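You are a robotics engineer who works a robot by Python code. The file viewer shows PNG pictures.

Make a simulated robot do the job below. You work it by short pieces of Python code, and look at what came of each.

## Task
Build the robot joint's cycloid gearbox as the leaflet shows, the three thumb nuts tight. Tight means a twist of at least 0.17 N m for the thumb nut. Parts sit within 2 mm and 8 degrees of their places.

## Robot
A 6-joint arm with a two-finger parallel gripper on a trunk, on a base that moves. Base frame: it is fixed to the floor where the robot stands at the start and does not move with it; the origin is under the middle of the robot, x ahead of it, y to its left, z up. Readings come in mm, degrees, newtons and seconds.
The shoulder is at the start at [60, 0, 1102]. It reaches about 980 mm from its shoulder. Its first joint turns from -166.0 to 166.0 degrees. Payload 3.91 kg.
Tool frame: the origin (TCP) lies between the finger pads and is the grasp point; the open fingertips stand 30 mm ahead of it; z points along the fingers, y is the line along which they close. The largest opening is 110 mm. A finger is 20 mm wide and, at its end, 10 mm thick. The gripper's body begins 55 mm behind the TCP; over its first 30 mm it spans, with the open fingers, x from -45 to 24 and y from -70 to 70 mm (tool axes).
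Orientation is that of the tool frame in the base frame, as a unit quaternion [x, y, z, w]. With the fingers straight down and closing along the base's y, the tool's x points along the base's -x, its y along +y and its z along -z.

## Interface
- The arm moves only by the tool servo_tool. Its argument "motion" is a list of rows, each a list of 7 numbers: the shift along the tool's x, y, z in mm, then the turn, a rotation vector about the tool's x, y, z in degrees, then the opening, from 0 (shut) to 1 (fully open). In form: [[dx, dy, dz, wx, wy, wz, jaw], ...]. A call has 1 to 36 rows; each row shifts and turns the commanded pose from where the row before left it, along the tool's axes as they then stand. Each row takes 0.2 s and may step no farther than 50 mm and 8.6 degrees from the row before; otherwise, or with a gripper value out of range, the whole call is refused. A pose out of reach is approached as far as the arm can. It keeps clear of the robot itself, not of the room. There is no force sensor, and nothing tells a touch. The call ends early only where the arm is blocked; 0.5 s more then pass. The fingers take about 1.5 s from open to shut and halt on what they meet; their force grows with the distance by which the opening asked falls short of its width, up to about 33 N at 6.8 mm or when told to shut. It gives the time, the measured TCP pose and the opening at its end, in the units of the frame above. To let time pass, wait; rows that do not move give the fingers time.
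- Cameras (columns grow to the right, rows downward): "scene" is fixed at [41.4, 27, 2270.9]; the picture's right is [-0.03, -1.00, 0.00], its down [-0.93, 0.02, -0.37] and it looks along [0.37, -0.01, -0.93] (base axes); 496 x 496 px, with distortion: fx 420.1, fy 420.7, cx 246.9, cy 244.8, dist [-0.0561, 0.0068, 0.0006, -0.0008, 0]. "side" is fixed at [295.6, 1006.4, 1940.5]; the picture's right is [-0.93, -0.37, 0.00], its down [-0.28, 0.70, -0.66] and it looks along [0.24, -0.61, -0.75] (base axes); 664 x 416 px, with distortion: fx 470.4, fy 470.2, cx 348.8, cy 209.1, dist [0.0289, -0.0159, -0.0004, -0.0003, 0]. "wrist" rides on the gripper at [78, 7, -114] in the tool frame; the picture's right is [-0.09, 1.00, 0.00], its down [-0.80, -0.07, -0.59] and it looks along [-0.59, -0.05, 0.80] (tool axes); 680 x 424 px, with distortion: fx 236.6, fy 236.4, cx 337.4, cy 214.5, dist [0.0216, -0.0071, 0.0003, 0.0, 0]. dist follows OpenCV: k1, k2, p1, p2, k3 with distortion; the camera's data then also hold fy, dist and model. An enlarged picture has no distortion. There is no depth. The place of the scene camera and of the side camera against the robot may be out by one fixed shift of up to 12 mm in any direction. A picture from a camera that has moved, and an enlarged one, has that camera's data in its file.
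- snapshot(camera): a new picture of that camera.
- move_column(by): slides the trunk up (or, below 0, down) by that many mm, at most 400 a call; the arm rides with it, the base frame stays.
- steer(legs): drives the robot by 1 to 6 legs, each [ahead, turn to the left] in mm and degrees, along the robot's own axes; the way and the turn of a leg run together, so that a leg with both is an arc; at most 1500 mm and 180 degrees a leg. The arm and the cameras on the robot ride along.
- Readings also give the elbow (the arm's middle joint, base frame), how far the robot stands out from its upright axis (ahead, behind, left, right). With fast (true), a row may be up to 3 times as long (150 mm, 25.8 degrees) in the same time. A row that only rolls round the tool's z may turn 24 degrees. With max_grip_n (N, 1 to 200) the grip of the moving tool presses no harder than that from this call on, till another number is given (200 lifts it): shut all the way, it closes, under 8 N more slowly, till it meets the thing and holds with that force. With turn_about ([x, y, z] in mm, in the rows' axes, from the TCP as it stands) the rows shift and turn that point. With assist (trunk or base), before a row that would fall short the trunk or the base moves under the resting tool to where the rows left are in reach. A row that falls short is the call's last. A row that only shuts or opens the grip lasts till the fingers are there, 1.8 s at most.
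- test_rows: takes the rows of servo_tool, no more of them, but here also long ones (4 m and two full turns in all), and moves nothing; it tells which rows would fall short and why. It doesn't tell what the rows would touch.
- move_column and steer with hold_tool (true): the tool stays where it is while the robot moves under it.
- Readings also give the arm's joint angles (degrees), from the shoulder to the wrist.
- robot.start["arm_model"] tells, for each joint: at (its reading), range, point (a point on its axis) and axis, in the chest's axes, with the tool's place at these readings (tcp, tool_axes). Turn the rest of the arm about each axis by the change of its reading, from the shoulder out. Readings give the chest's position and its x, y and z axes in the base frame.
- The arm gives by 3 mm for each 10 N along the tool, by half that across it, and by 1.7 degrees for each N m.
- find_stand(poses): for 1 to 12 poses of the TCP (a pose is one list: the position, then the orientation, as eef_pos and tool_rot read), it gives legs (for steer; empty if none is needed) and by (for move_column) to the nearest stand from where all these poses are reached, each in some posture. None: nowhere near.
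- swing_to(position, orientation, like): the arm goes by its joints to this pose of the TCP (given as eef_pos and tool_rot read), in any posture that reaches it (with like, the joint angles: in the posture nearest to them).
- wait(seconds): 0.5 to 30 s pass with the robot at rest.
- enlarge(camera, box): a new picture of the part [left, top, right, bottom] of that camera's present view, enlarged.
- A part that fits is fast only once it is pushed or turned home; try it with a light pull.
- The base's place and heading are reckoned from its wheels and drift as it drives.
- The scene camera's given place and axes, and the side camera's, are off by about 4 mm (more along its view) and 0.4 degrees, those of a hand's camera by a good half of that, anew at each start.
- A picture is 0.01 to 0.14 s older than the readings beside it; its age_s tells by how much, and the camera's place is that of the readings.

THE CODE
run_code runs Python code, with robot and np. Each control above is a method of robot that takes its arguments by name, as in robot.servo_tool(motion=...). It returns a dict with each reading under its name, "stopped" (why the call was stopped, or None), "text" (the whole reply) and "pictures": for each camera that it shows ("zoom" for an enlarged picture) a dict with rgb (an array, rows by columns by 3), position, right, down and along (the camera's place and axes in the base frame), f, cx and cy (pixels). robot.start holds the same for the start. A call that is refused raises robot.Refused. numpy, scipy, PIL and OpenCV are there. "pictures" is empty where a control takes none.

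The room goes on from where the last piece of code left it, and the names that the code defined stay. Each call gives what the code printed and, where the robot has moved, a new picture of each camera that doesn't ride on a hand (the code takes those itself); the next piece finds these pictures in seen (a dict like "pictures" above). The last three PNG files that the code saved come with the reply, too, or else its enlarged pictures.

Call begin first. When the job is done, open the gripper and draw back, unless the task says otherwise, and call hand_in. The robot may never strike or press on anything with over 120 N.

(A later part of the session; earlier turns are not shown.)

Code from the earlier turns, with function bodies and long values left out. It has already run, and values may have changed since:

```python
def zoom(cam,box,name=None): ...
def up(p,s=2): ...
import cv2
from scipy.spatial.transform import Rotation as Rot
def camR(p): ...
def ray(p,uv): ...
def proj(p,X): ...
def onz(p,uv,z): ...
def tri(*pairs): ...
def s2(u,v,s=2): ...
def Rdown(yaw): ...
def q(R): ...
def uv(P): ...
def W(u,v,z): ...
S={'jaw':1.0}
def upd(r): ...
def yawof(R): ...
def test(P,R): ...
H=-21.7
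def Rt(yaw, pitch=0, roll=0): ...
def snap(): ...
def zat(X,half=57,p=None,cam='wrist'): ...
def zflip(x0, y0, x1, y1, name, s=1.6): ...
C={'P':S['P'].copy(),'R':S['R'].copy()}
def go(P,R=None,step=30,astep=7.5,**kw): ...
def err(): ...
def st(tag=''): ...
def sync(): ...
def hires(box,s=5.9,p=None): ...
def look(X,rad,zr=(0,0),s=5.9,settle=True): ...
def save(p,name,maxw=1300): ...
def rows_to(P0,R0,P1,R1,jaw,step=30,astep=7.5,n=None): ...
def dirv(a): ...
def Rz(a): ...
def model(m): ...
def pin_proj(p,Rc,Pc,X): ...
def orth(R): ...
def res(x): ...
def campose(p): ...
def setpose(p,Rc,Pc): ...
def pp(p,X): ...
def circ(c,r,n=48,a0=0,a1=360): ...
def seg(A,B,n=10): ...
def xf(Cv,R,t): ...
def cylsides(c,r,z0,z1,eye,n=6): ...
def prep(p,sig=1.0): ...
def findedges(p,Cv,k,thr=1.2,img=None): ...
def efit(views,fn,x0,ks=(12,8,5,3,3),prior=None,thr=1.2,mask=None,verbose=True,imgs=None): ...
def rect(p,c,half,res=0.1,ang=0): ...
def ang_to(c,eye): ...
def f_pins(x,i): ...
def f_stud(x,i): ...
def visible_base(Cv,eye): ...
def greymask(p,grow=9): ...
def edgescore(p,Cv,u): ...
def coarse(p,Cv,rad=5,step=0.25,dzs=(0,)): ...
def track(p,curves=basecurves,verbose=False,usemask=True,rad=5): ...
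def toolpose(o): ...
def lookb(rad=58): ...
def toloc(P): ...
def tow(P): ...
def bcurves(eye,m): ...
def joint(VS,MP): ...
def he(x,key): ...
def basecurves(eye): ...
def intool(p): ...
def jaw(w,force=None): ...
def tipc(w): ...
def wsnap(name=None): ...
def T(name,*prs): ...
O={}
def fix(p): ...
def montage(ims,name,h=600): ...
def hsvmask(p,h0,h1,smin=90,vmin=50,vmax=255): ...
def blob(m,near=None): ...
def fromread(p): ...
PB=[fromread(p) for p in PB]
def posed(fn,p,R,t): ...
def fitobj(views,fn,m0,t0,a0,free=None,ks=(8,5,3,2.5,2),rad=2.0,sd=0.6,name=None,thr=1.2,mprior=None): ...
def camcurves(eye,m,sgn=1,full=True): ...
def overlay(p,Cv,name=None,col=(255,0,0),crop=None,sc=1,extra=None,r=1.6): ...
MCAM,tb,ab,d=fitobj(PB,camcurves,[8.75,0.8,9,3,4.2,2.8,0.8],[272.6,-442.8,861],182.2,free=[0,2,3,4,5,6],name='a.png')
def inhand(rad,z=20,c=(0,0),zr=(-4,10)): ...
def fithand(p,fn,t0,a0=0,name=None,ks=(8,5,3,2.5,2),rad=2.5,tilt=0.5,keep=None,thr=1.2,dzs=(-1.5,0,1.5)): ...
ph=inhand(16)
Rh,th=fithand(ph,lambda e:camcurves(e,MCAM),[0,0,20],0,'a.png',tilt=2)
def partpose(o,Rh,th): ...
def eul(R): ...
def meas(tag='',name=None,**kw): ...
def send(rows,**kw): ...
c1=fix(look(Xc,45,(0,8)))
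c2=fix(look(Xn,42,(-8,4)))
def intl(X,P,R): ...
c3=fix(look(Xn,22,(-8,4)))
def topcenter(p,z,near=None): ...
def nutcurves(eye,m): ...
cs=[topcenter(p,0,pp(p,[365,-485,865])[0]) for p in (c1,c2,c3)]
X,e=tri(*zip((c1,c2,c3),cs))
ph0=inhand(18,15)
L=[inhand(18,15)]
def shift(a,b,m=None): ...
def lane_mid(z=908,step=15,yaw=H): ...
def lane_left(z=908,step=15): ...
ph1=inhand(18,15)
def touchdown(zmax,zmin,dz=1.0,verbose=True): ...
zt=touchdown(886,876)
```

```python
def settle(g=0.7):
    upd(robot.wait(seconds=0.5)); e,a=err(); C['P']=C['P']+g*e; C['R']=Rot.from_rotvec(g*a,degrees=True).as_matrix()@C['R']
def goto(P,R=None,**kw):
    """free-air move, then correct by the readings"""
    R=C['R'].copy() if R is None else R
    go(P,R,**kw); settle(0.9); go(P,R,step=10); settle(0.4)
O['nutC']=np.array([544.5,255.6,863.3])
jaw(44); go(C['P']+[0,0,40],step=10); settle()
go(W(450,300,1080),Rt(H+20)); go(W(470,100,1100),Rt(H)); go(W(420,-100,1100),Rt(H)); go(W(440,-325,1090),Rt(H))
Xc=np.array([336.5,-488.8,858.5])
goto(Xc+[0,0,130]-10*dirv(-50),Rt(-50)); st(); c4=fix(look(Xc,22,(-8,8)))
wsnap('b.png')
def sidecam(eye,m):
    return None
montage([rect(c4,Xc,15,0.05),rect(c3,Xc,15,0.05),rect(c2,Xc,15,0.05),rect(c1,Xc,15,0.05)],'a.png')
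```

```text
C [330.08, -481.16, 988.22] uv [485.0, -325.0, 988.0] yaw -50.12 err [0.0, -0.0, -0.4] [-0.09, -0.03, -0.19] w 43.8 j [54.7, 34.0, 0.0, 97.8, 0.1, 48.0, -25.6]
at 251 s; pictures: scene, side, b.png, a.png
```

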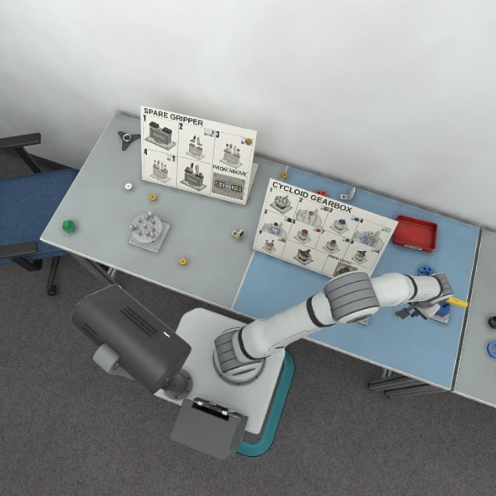

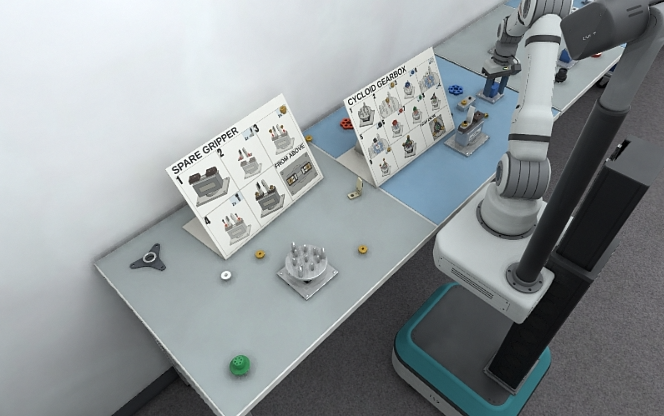

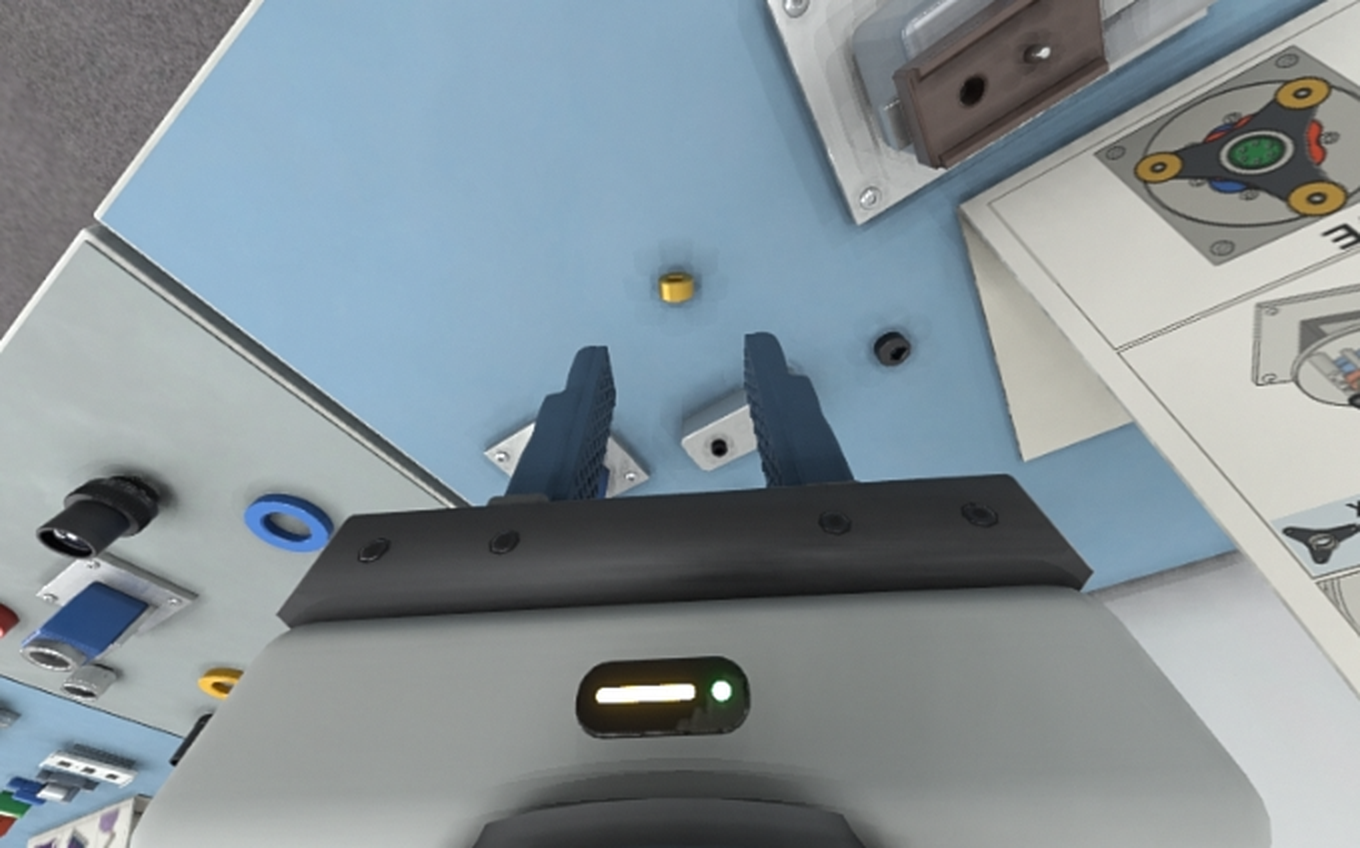

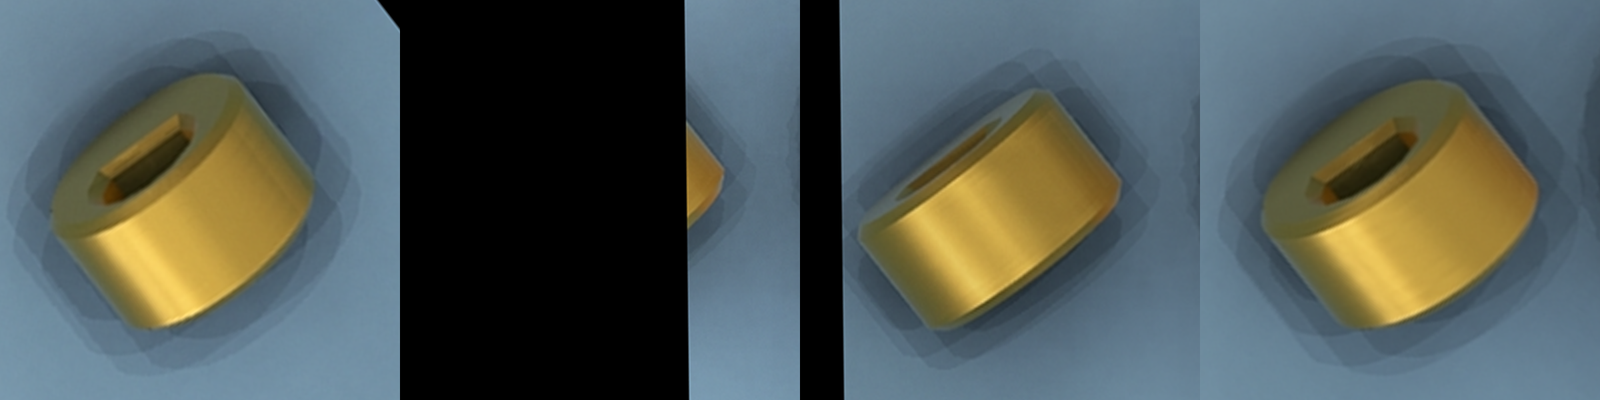

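```python
def Rside(a,spin=0): 
    z=dirv(a); x=np.array([0,0,-1.]); return np.array([x,np.cross(z,x),z]).T@Rz(spin)
def sidecurves(eye,m):
    Ro,ch,h,e,rb,fd,cb=m
    al=np.degrees(np.arccos((fd+cb)/(rb+cb))); yl=np.sqrt((rb+cb)**2-(fd+cb)**2)
    return np.vstack([circ([0,0,-ch],Ro,16,120,240),circ([0,0,-h+ch],Ro,16,120,240),circ([-e,0,0],rb+cb,20,al+8,352-al),seg([-e+fd+cb,-yl*.8,0],[-e+fd+cb,yl*.8,0],8),seg([-e+fd,-2.5,-cb],[-e+fd,2.5,-cb],6),cylsides([0,0],Ro,-1.5,-h+1.5,eye,6),circ([0,0,0],Ro-ch,20,-70,70)])
def fside(x,i,vs):
    m=MCAM.copy(); m[6]=x[5]; R=Rside(x[3],x[4]); return posed(lambda e:sidecurves(e,m),vs[i],R,x[:3]+5*R[:,2]+x[6+3*i:9+3*i])
vs=[c4,c1]
x0=np.r_[336.2,-488.9,859.5,127,0,0.8,np.zeros(6)]
for i in range(2): x0[6+3*i:9+3*i]=coarse(vs[i],fside(x0,i,vs),1.5,0.1)
xs_=efit(vs,lambda x,i:fside(x,i,vs),x0,ks=(5,4,3,2,2),prior=lambda y:y[6:]*0.5); print(xs_)
montage([overlay(vs[i],fside(xs_,i,vs),crop=20,sc='auto') for i in range(2)],'a.png')
go(C['P']+[0,0,60]); go(Xc+[0,0,185]+dirv(-52)*60,Rt(130)); st()
c5=fix(look(Xc,20,(-8,8))); montage([c5,c4],'b.png',800)
```

```text
efit n 200 of 196 med|r| 0.21 inl(<1px) 0.93
[ 334.05 -487.44  864.48  128.5    -8.02    0.72   -0.06    0.29   -0.41    0.06   -0.29    0.41]
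 C [373.44, -536.08, 1043.5] uv [547.0, -360.0, 1046.0] yaw 130.00 err [1.6, -1.1, 2.0] [-0.1, -0.21, -0.05] w 43.8 j [51.9, 38.4, 0.0, 79.9, 0.2, 61.5, 157.1]
at 257 s; pictures: scene, side, a.png, b.png
```

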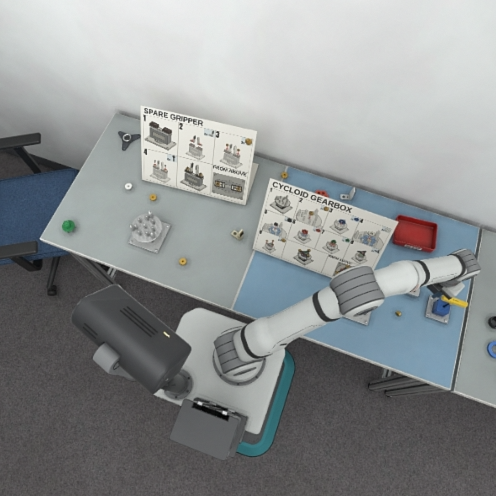

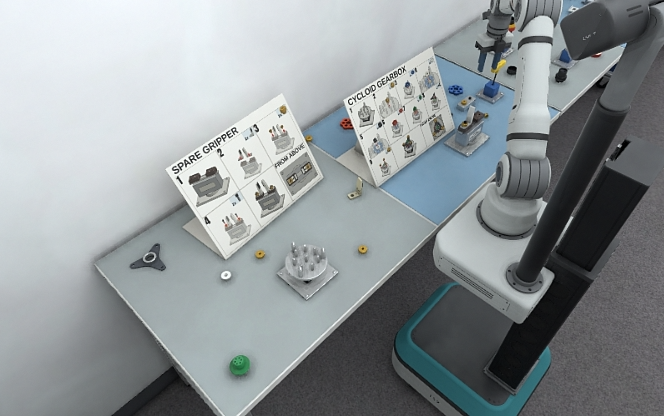

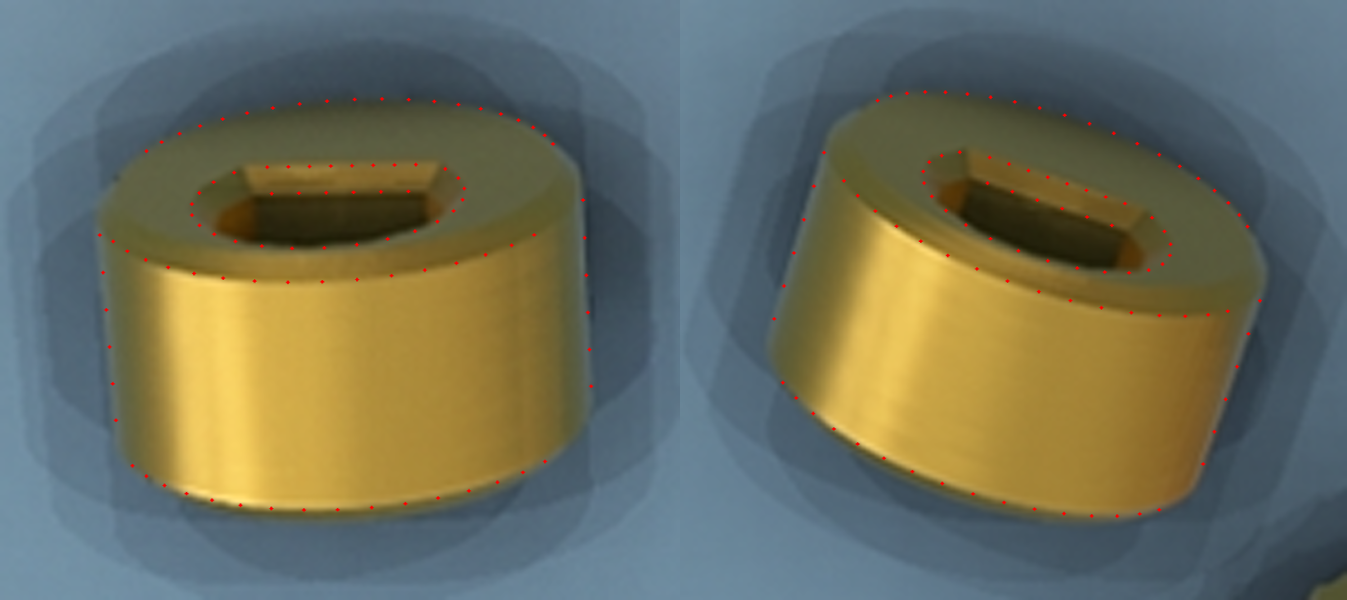

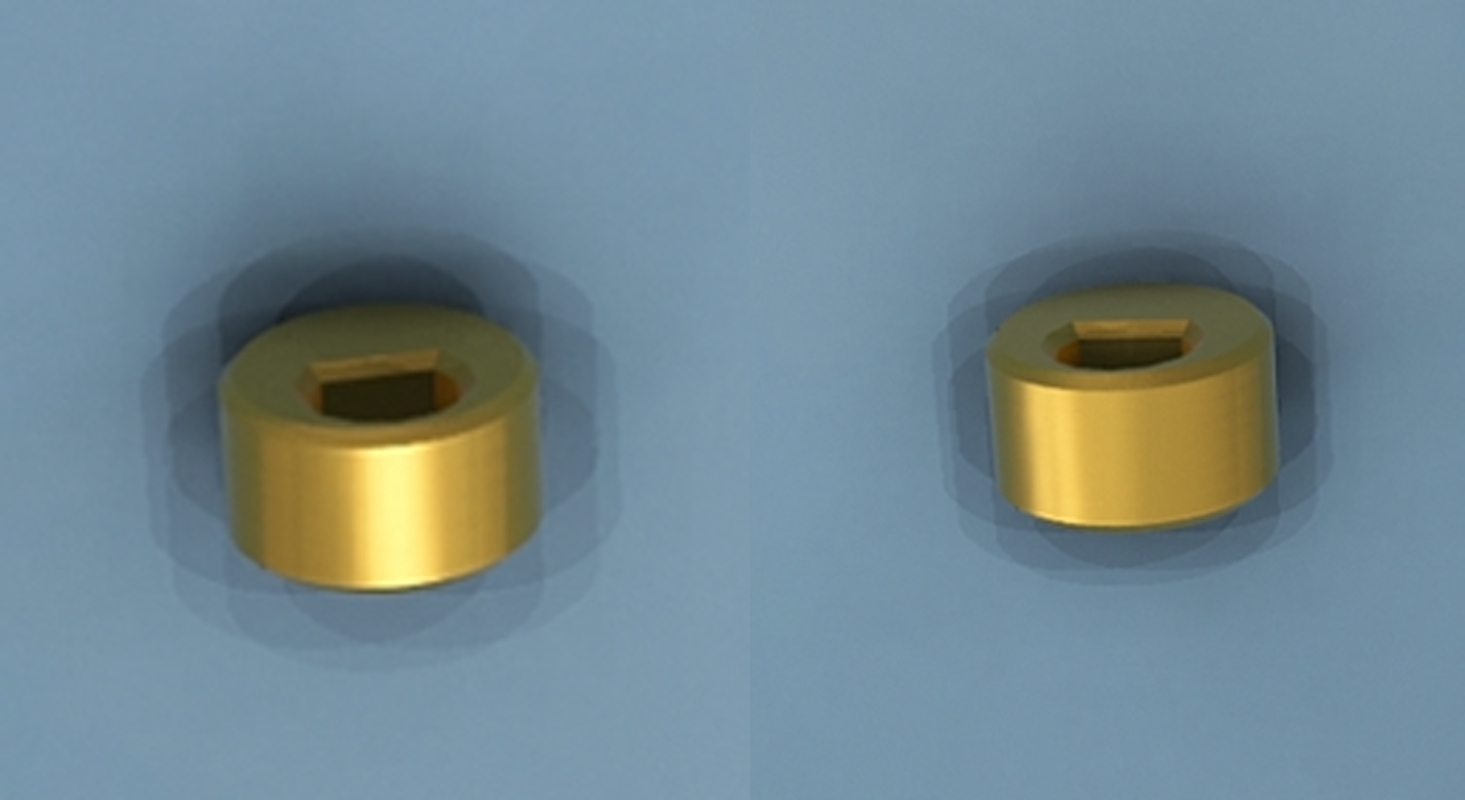

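```python
vs=[c4,c1,c5]
def fside2(x,i):
    m=MCAM*x[5]; m[6]=0.78; m[1]=0.78; m[2]=x[6]; R=Rside(x[3],x[4]) if i<2 else Rside(x[3]+180,-x[4]); return posed(lambda e:sidecurves(e,m),vs[i],R,x[:3]+m[2]/2*R[:,2]+x[7+3*i:10+3*i])
x0=np.r_[335.5,-488.5,860.5,128.5,-8,1.01,10,np.zeros(9)]
for i in range(3): x0[7+3*i:10+3*i]=coarse(vs[i],fside2(x0,i),2.5,0.1)
xs_=efit(vs,fside2,x0,ks=(4,3,2,2),prior=lambda y:y[7:]*0.6); print(xs_,'scale %.3f'%xs_[5])
def unroll(p,R,t,Ro,h,a0,a1):
    A,Z=np.meshgrid(np.radians(np.linspace(a0,a1,400)),np.linspace(0.0,-h,300))
    X=np.c_[Ro*np.cos(A.ravel()),Ro*np.sin(A.ravel()),Z.ravel()]@R.T+t; u=pp(p,X).reshape(300,400,2).astype(np.float32)
    g=cv2.remap(p['rgb'].astype(np.float32).mean(2),u[...,0],u[...,1],cv2.INTER_CUBIC)
    d=np.log(cv2.GaussianBlur(g,(0,0),sigmaX=10,sigmaY=1))-np.log(cv2.GaussianBlur(g,(0,0),sigmaX=10,sigmaY=18))
    return np.dstack([(128+d*3500).clip(0,255).astype(np.uint8)]*3)
R_=Rside(xs_[3],xs_[4]); ims_=[unroll(vs[i],R_,xs_[:3]+5*R_[:,2]+xs_[7+3*i:10+3*i],8.8,10,120,240) for i in range(3)]
row2=[unroll(intool(ph),Rh,th,8.77,10,-60,60)]+[unroll(PB[i],Rz(ab),tb+dd,8.77,10,-60,60) for i,dd in ((4,[1.54,.6,-.43]),(5,[.63,-.09,-.33]))]
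save(np.vstack([np.hstack(ims_),np.hstack(row2)]),'a.png')
def toprect(p,R,t):
    q_=setpose(p,R.T@camR(p),R.T@(p['position']-t)); return rect(q_,[0,0,0],9.5,0.03)
save(np.hstack([toprect(intool(ph),Rh,th),toprect(PB[5],Rz(ab),tb+[.63,-.09,-.33])]),'b.png')
```

```text
efit n 296 of 294 med|r| 0.25 inl(<1px) 0.94
[ 335.04 -488.09  861.83  128.5    -8.33    1.01   10.01   -0.52    0.24   -0.32   -0.12   -0.1     0.73    0.82   -0.14   -0.23] scale 1.006
at 257 s; pictures: a.png, b.png
```

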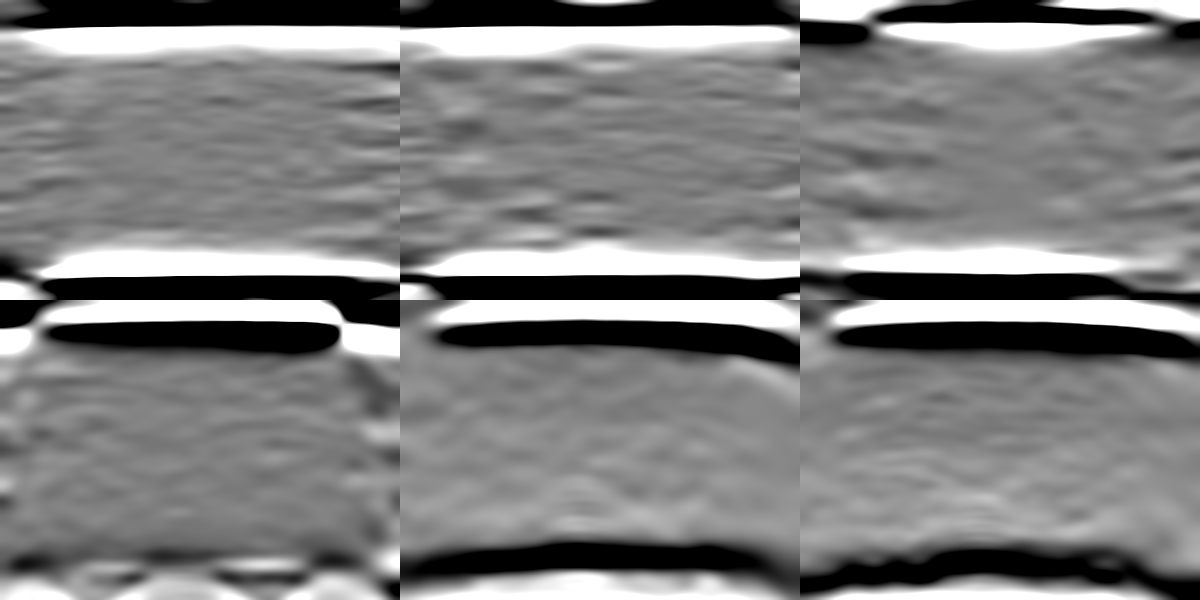

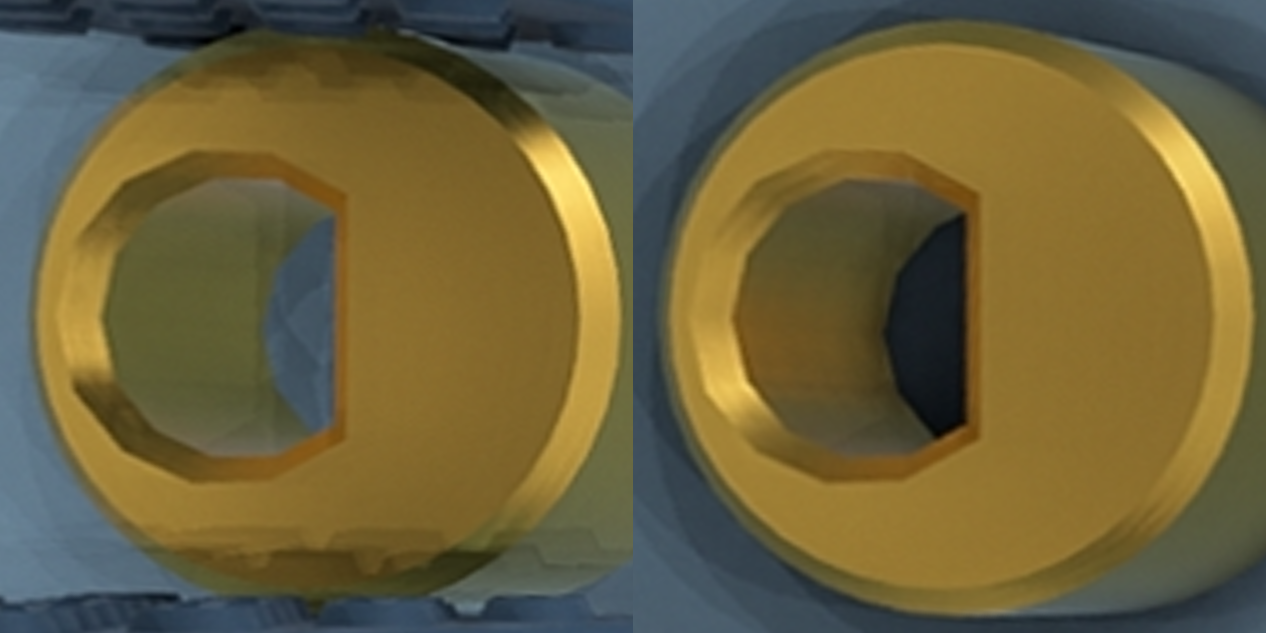

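```python
MCAM=np.array([8.8,0.8,10,2.76,4.2,2.82,0.8]); TIPZ=28.3; ZTV=851.5
Xc=np.array([335.4,-488.4,860.3]); yc=-51.5
go(Xc+[0,0,185],Rt(yc)); jaw(40)
Pg=Xc+3.5*dirv(yc); Pg[2]=883.0
goto(Pg+[0,0,30],Rt(yc),step=15); st()
c6=fix(look(Xc,16,(-8,8))); vs=[c6]
x0=np.r_[Xc,128.5,-8.3,1.0,10,np.zeros(3)]; x0[:3]+=coarse(c6,fside2(x0,0),2.5,0.1)
x_=efit(vs,fside2,x0,ks=(4,3,2,2),prior=lambda y:np.r_[y[7:]*10,(y[2]-860.3)*10,(y[6]-10)*10]); print(x_)
Pg=x_[:3]+3.5*dirv(yc); Pg[2]=883.0
go(Pg,Rt(x_[3]-180),step=6); st(); print(jaw(0,force=200))
go(C['P']+[0,0,5],step=3); a=inhand(16,20,zr=(-10,10)); upd(robot.wait(seconds=3)); b=inhand(16,20,zr=(-10,10)); print(S['w'],shift(a,b)); montage([a,b],'a.png')
tipW=W(400,-380,875)
def tipP(T_,R): return np.array(T_)-R@np.array([0,0,30.])
print(test(tipP(tipW,Rt(yc,55)),Rt(yc,55)))
```

```text
C [337.95, -491.4, 913.08] uv [496.0, -332.0, 913.0] yaw -51.48 err [0.6, -0.4, 0.1] [-0.06, 0.18, 0.04] w 40.2 j [54.0, 42.4, 0.0, 96.5, -0.4, 41.2, -23.3] 
  efit n 100 of 98 med|r| 0.31 inl(<1px) 0.90
[ 334.5  -488.69  860.3   128.68   -9.78    1.01    9.99    0.      0.      0.  ]
 C [336.67, -491.43, 883.0] uv [497.0, -334.0, 885.0] yaw -51.32 err [1.4, -2.5, 1.9] [-0.11, 0.31, -0.12] w 40.2 j [54.1, 45.5, 0.0, 96.4, -0.4, 38.2, -23.4] 
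16.9
16.9 [-0.01 -0.22]
every row is in reach
at 276 s; pictures: scene, side, a.png
```

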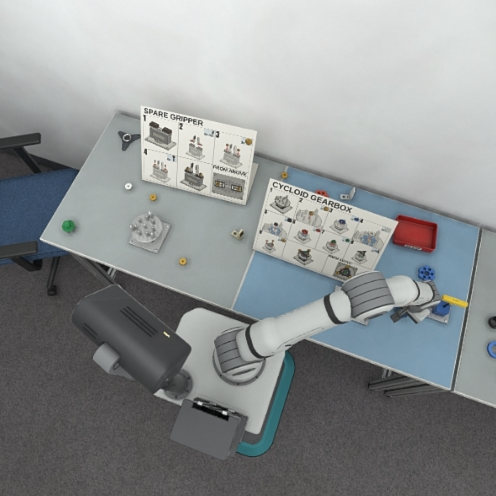

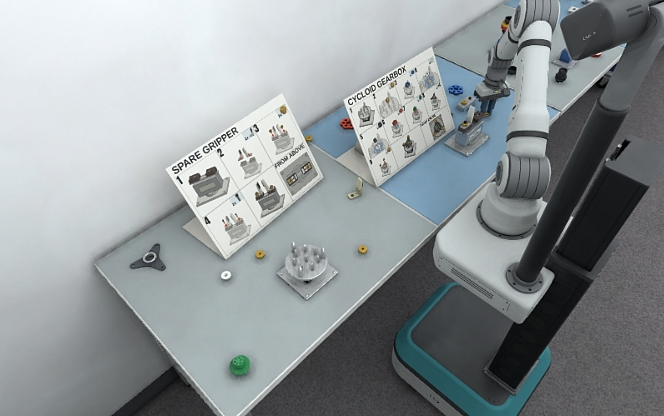

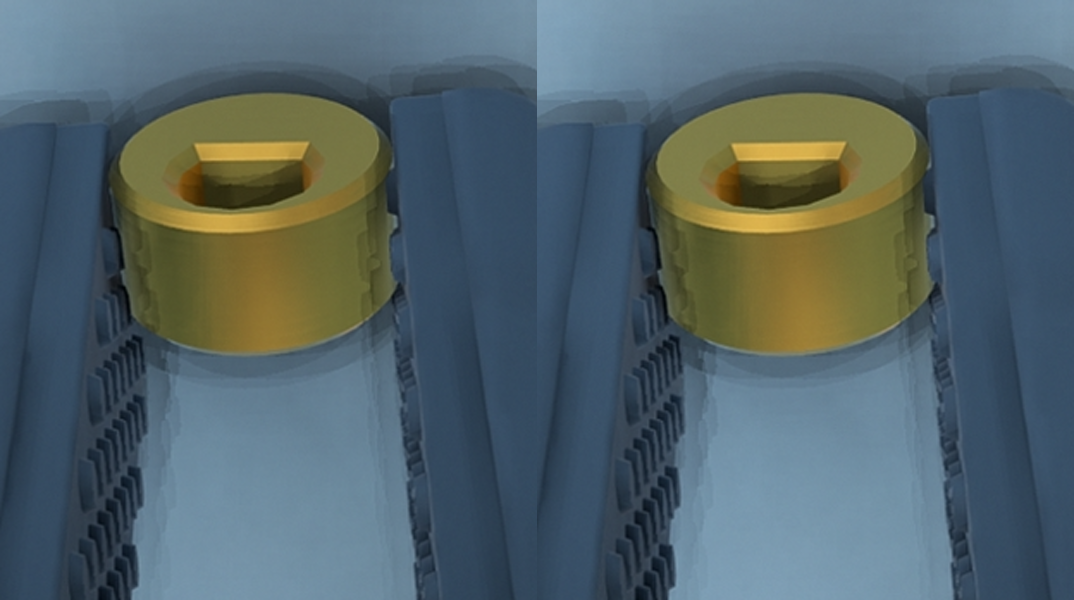

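```python
ct=np.array([4.0,0,23.5])
def about(X,R,off): return np.array(X)-R@np.array(off)
Xp=W(400,-385,872)
go(about(Xp,Rt(yc),ct),Rt(yc),step=10); settle()
for pit in (15,30,43,55):
    go(about(Xp,Rt(yc,pit),ct),Rt(yc,pit),step=8,astep=4)
goto(about(Xp,Rt(yc,55),ct),Rt(yc,55)); st()
a=inhand(16,20,zr=(-10,10)); print(shift(b,a))
z0=C['P'][2]-(872-851.5-8.5)
print('expected',z0); zt=touchdown(z0+4,z0-4); print(zt)
up(zat(Xp,40,cam='side'),1.5).save('a.png'); wsnap('b.png')
```

```text
C [218.65, -492.21, 888.49] uv [385.0, -376.0, 888.0] yaw -51.51 err [-0.1, 0.2, -0.4] [-0.07, -0.07, -0.0] w 17.2 j [79.6, 44.9, 0.0, 122.6, 122.9, 47.5, -167.1] 
[-7.06 18.45]
expected 876.4933926588434
   z 879.5 [ 219.  -491.7  880.2] 0
   z 878.5 [ 219.1 -491.2  878.6] 0
   z 877.5 [ 219.1 -491.3  878.7] 1
   z 876.5 [ 218.6 -492.   876.3] 0
   z 875.5 [ 219.8 -492.5  875.3] 0
   z 874.5 [ 219.6 -492.4  875.2] 1
   z 873.5 [ 219.3 -492.4  875.1] 2
875.4933926588434
at 291 s; pictures: scene, side, a.png, b.png
```

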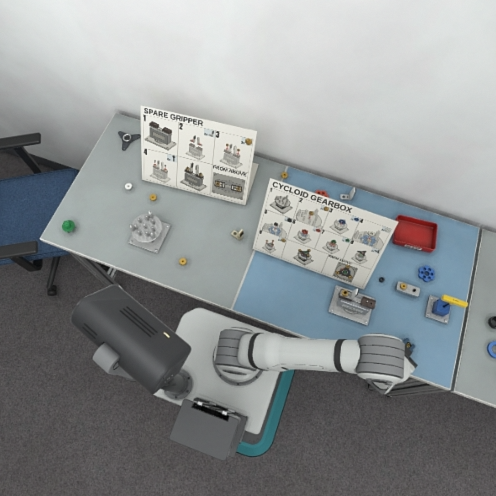

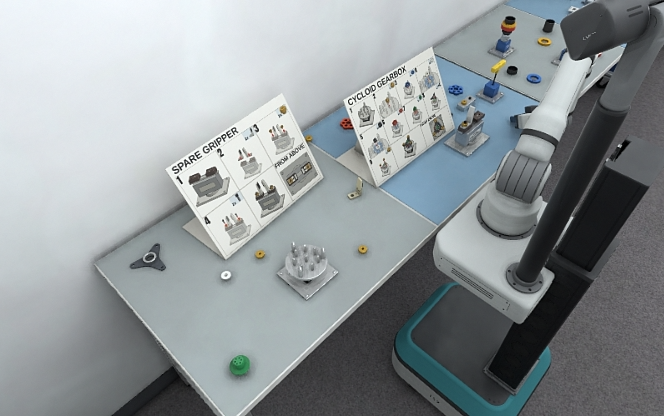

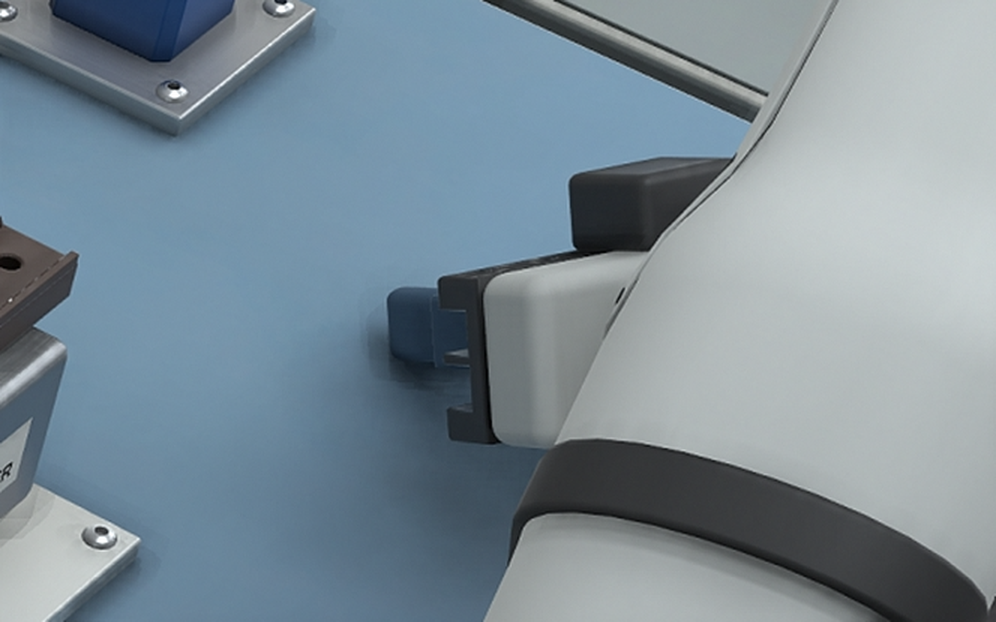

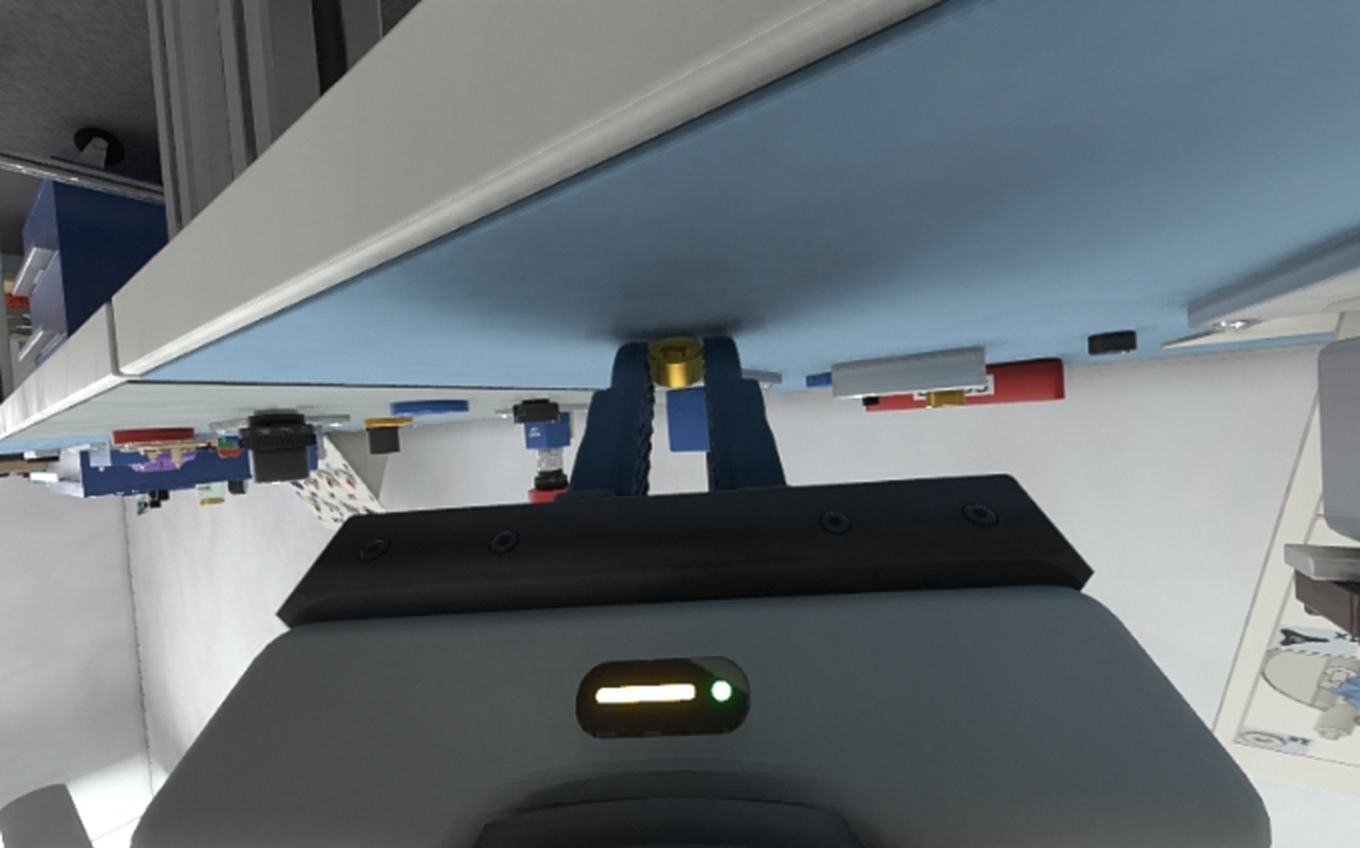

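```python
go(C['P']+[0,0,0.7]); jaw(26); upd(robot.wait(seconds=1)); a=inhand(20,20,zr=(-10,12)); jaw(44)
go(C['P']+[0,0,40],step=8)
Xp2=Xp+[0,0,45]
for pit in (43,30,15,0): go(about(Xp2,Rt(yc,pit),ct),Rt(yc,pit),step=10,astep=5)
settle(); st(); c7=fix(look([Xp[0],Xp[1],857],25,(-5,5))); montage([a,c7],'a.png')
```

```text
C [232.36, -509.41, 940.57] uv [405.0, -388.0, 941.0] yaw -51.46 err [0.2, -0.3, 0.0] [0.03, -0.01, 0.02] w 43.7 j [64.9, 39.7, 0.0, 96.2, 0.0, 44.3, -34.5]
at 303 s; pictures: scene, side, a.png
```

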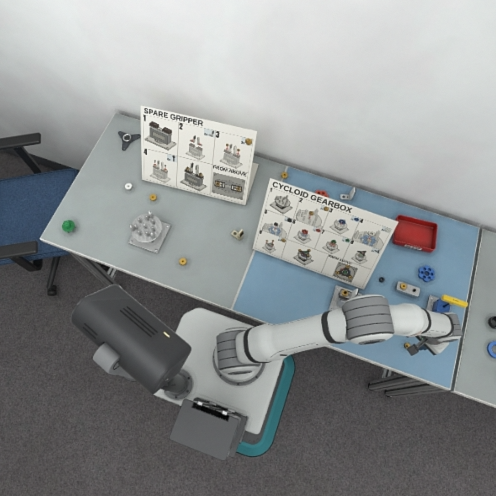

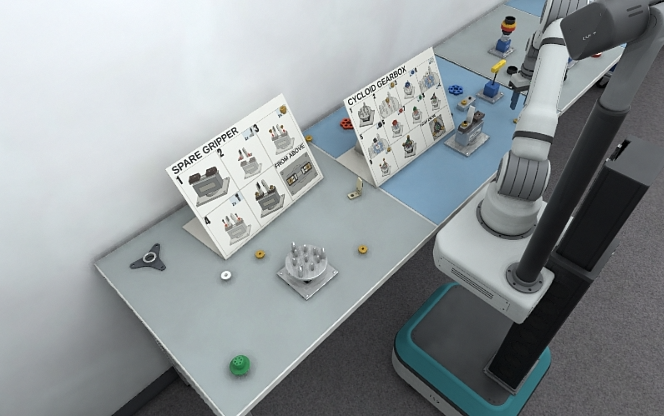

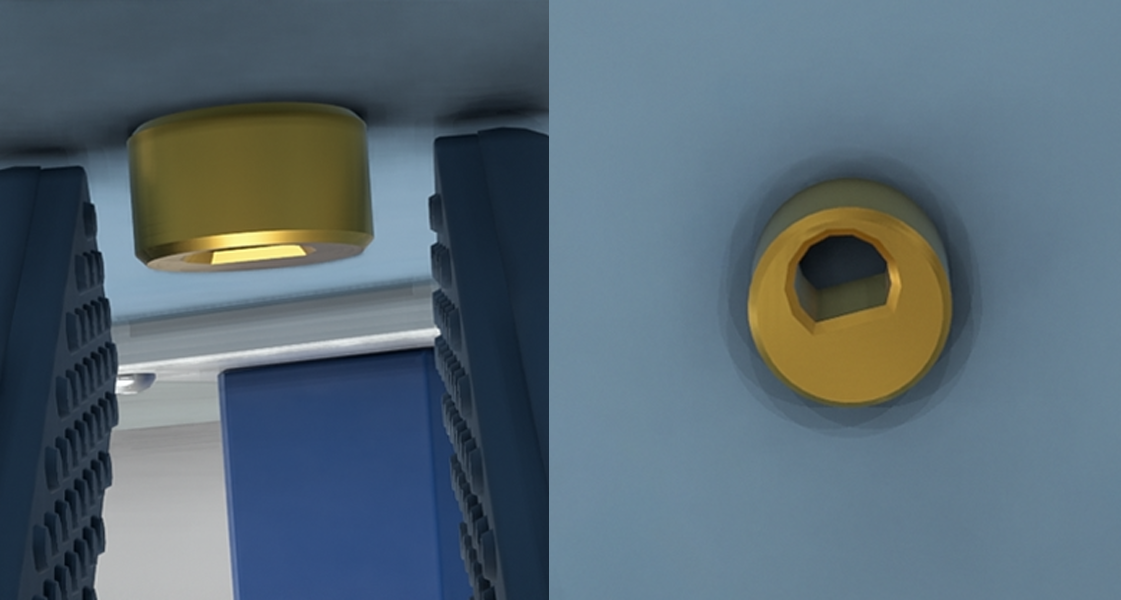

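```python
X=onz(c7,blob(hsvmask(c7,12,35,150,120))[0],861)
_,tb,ab,d=fitobj([c7],camcurves,MCAM,X,-42,free=[],sd=0.01); print(tb,ab)
X=tb+(tb-c7['position'])*((861.5-tb[2])/(tb[2]-c7['position'][2])); print(X)
goto([X[0],X[1],897],Rt(ab),step=10); c8=fix(look(X,16,(-10,2)))
_,tb,ab,d=fitobj([c8],camcurves,MCAM,X,ab,free=[],sd=0.01,name='a.png'); print(tb,ab)
go([tb[0],tb[1],881.0],Rt(ab),step=6); st(); print(jaw(0,force=200))
go(C['P']+[0,0,4],step=2); ph=inhand(16); Rh,th=fithand(ph,lambda e:camcurves(e,MCAM),[0,0,20],180,'b.png',tilt=2)
for i in range(2):
    go(C['P']+[0,0,8],step=8); go(C['P']+[0,0,-8],step=8); upd(robot.wait(seconds=3))
    ph=inhand(16); Rh,th=fithand(ph,lambda e:camcurves(e,MCAM),[0,0,20],180,tilt=2); print(S['w'])
```

```text
efit n 127 of 144 med|r| 0.19 inl(<1px) 0.88
[ 227.12 -504.11  860.95] -41.88606761731309
[ 227.01 -503.95  861.5 ]
  efit n 133 of 144 med|r| 0.54 inl(<1px) 0.74
[ 226.21 -503.11  863.08] -41.61776620009712
 C [226.21, -503.11, 881.0] uv [395.0, -385.0, 881.0] yaw -41.62 err [-1.3, -0.3, 0.0] [0.26, 0.03, -0.11] w 43.7 j [65.6, 45.0, 0.0, 98.1, 0.0, 37.3, -44.9] 
16.7
  efit n 136 of 144 med|r| 0.29 inl(<1px) 0.87
  in hand t [-0.44 -0.21 18.32] rot [ -0.13   2.79 179.7 ]
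  efit n 132 of 144 med|r| 0.25 inl(<1px) 0.87
  in hand t [-0.44 -0.21 18.33] rot [ -0.14   2.8  179.77]
16.7
  efit n 132 of 144 med|r| 0.27 inl(<1px) 0.87
  in hand t [-0.45 -0.2  18.34] rot [ -0.15   2.83 179.78]
16.7
at 320 s; pictures: scene, side, a.png, b.png
```

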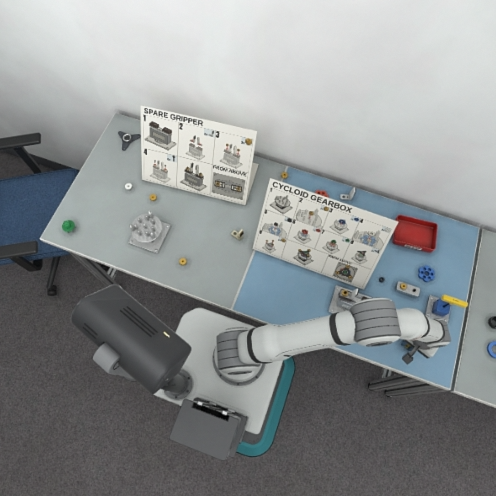

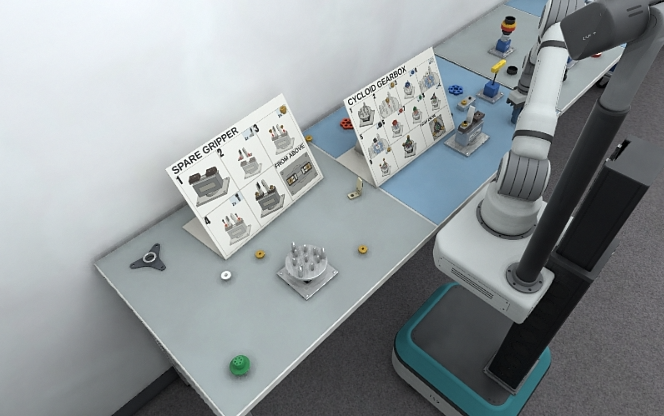

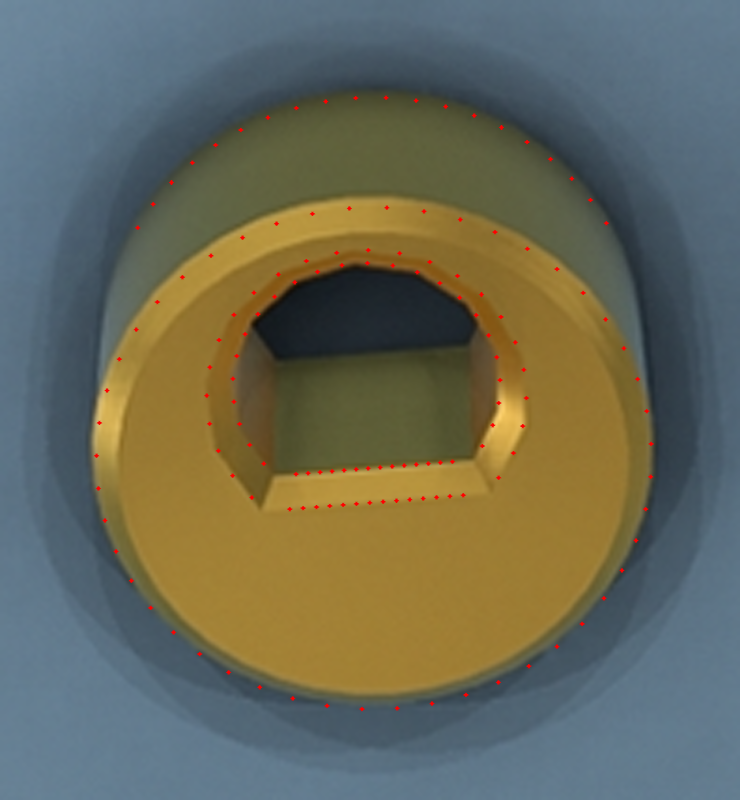

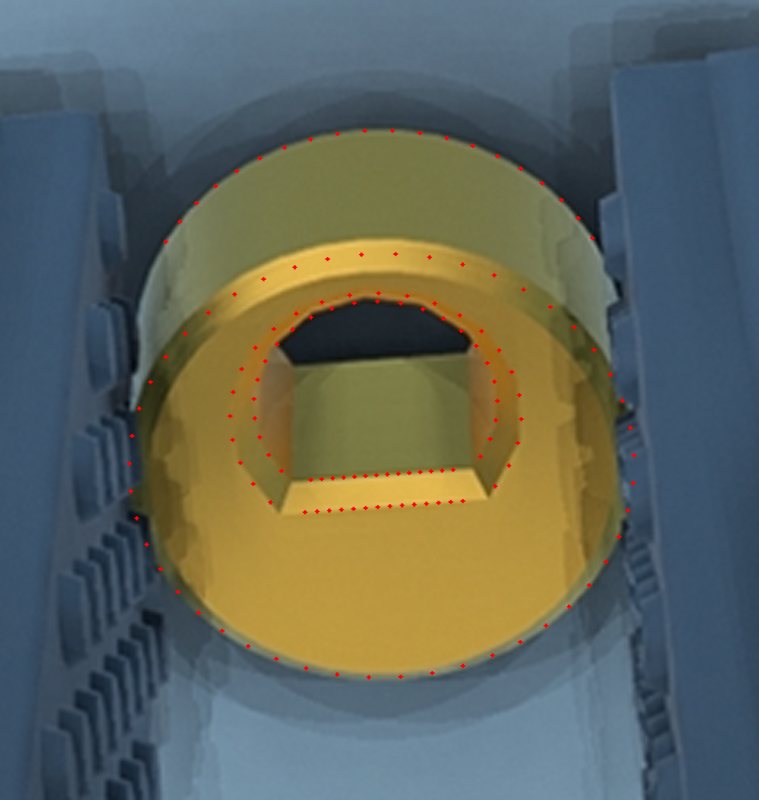

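```python
def camcurves(eye,m,sgn=1):
    Ro,ch,h,e,rb,fd,cb,cbz,cw=m; a=ang_to([0,0],eye); bx=-sgn*e
    al=np.degrees(np.arccos((fd+cb)/(rb+cb))); yl=np.sqrt((rb+cb)**2-(fd+cb)**2)
    L=[circ([0,0,-ch],Ro,30,a-80,a+80),circ([0,0,-ch],Ro,16,a+130,a+230),circ([0,0,0],Ro-cw,20,a-70,a+70),circ([bx,0,0],rb+cb,24,al+8,352-al),seg([bx+fd+cb,-yl*.8,0],[bx+fd+cb,yl*.8,0],14)]
    al=np.degrees(np.arccos(fd/rb)); yl=np.sqrt(rb**2-fd**2)
    L+=[circ([bx,0,-cbz],rb,24,al+8,352-al),seg([bx+fd,-yl*.8,-cbz],[bx+fd,yl*.8,-cbz],14),circ([0,0,-h+ch],Ro,20,a-60,a+60)]
    return np.vstack(L)
vs=[PB[1],PB[2],PB[4],PB[5],c7,c8]; m0=np.array([8.8,1.0,10,2.5,4.2,2.82,0.8,0.85,0.8])
t0=[np.array([272.9,-442.8,861.5])]*4+[np.array([227,-504,861.5])]*2; an=[183.2]*4+[-41.8]*2
t0=[t+coarse(p,posed(lambda e:camcurves(e,m0),p,Rz(a),t),2.5,0.08) for p,t,a in zip(vs,t0,an)]
def fc(x,i):
    return posed(lambda e:camcurves(e,x[:9]),vs[i],Rz(x[9+(i>3)]),t0[i]+x[11+3*i:14+3*i])
x=efit(vs,fc,np.r_[m0,183.2,-41.8,np.zeros(18)],ks=(3,2.5,2,2,2),prior=lambda y:y[13::3]*1.0); print(x[:11],x[11:].reshape(-1,3)); MCAM=x[:9]
montage([overlay(vs[i],fc(x,i),crop=15,sc='auto') for i in (3,5)],'a.png',800)
Rh,th=fithand(ph,lambda e:camcurves(e,MCAM),[0,0,20],180,'b.png',tilt=1,ks=(3,2.5,2,2))
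```

```text
efit n 928 of 972 med|r| 0.19 inl(<1px) 0.93
[  8.81   1.28  10.9    2.49   4.18   2.82   0.81   0.83   0.65 183.45 -41.86] [[-0.11  0.    0.65]
 [ 0.1  -0.08  0.03]
 [ 0.29 -0.01 -0.39]
 [ 0.19  0.01 -0.29]
 [ 0.04 -0.02  0.15]
 [ 0.09 -0.04 -0.12]]
  efit n 162 of 162 med|r| 0.27 inl(<1px) 0.91
  in hand t [-1.02 -0.27 19.73] rot [ -0.17  -0.46 179.62]
at 320 s; pictures: a.png, b.png
```

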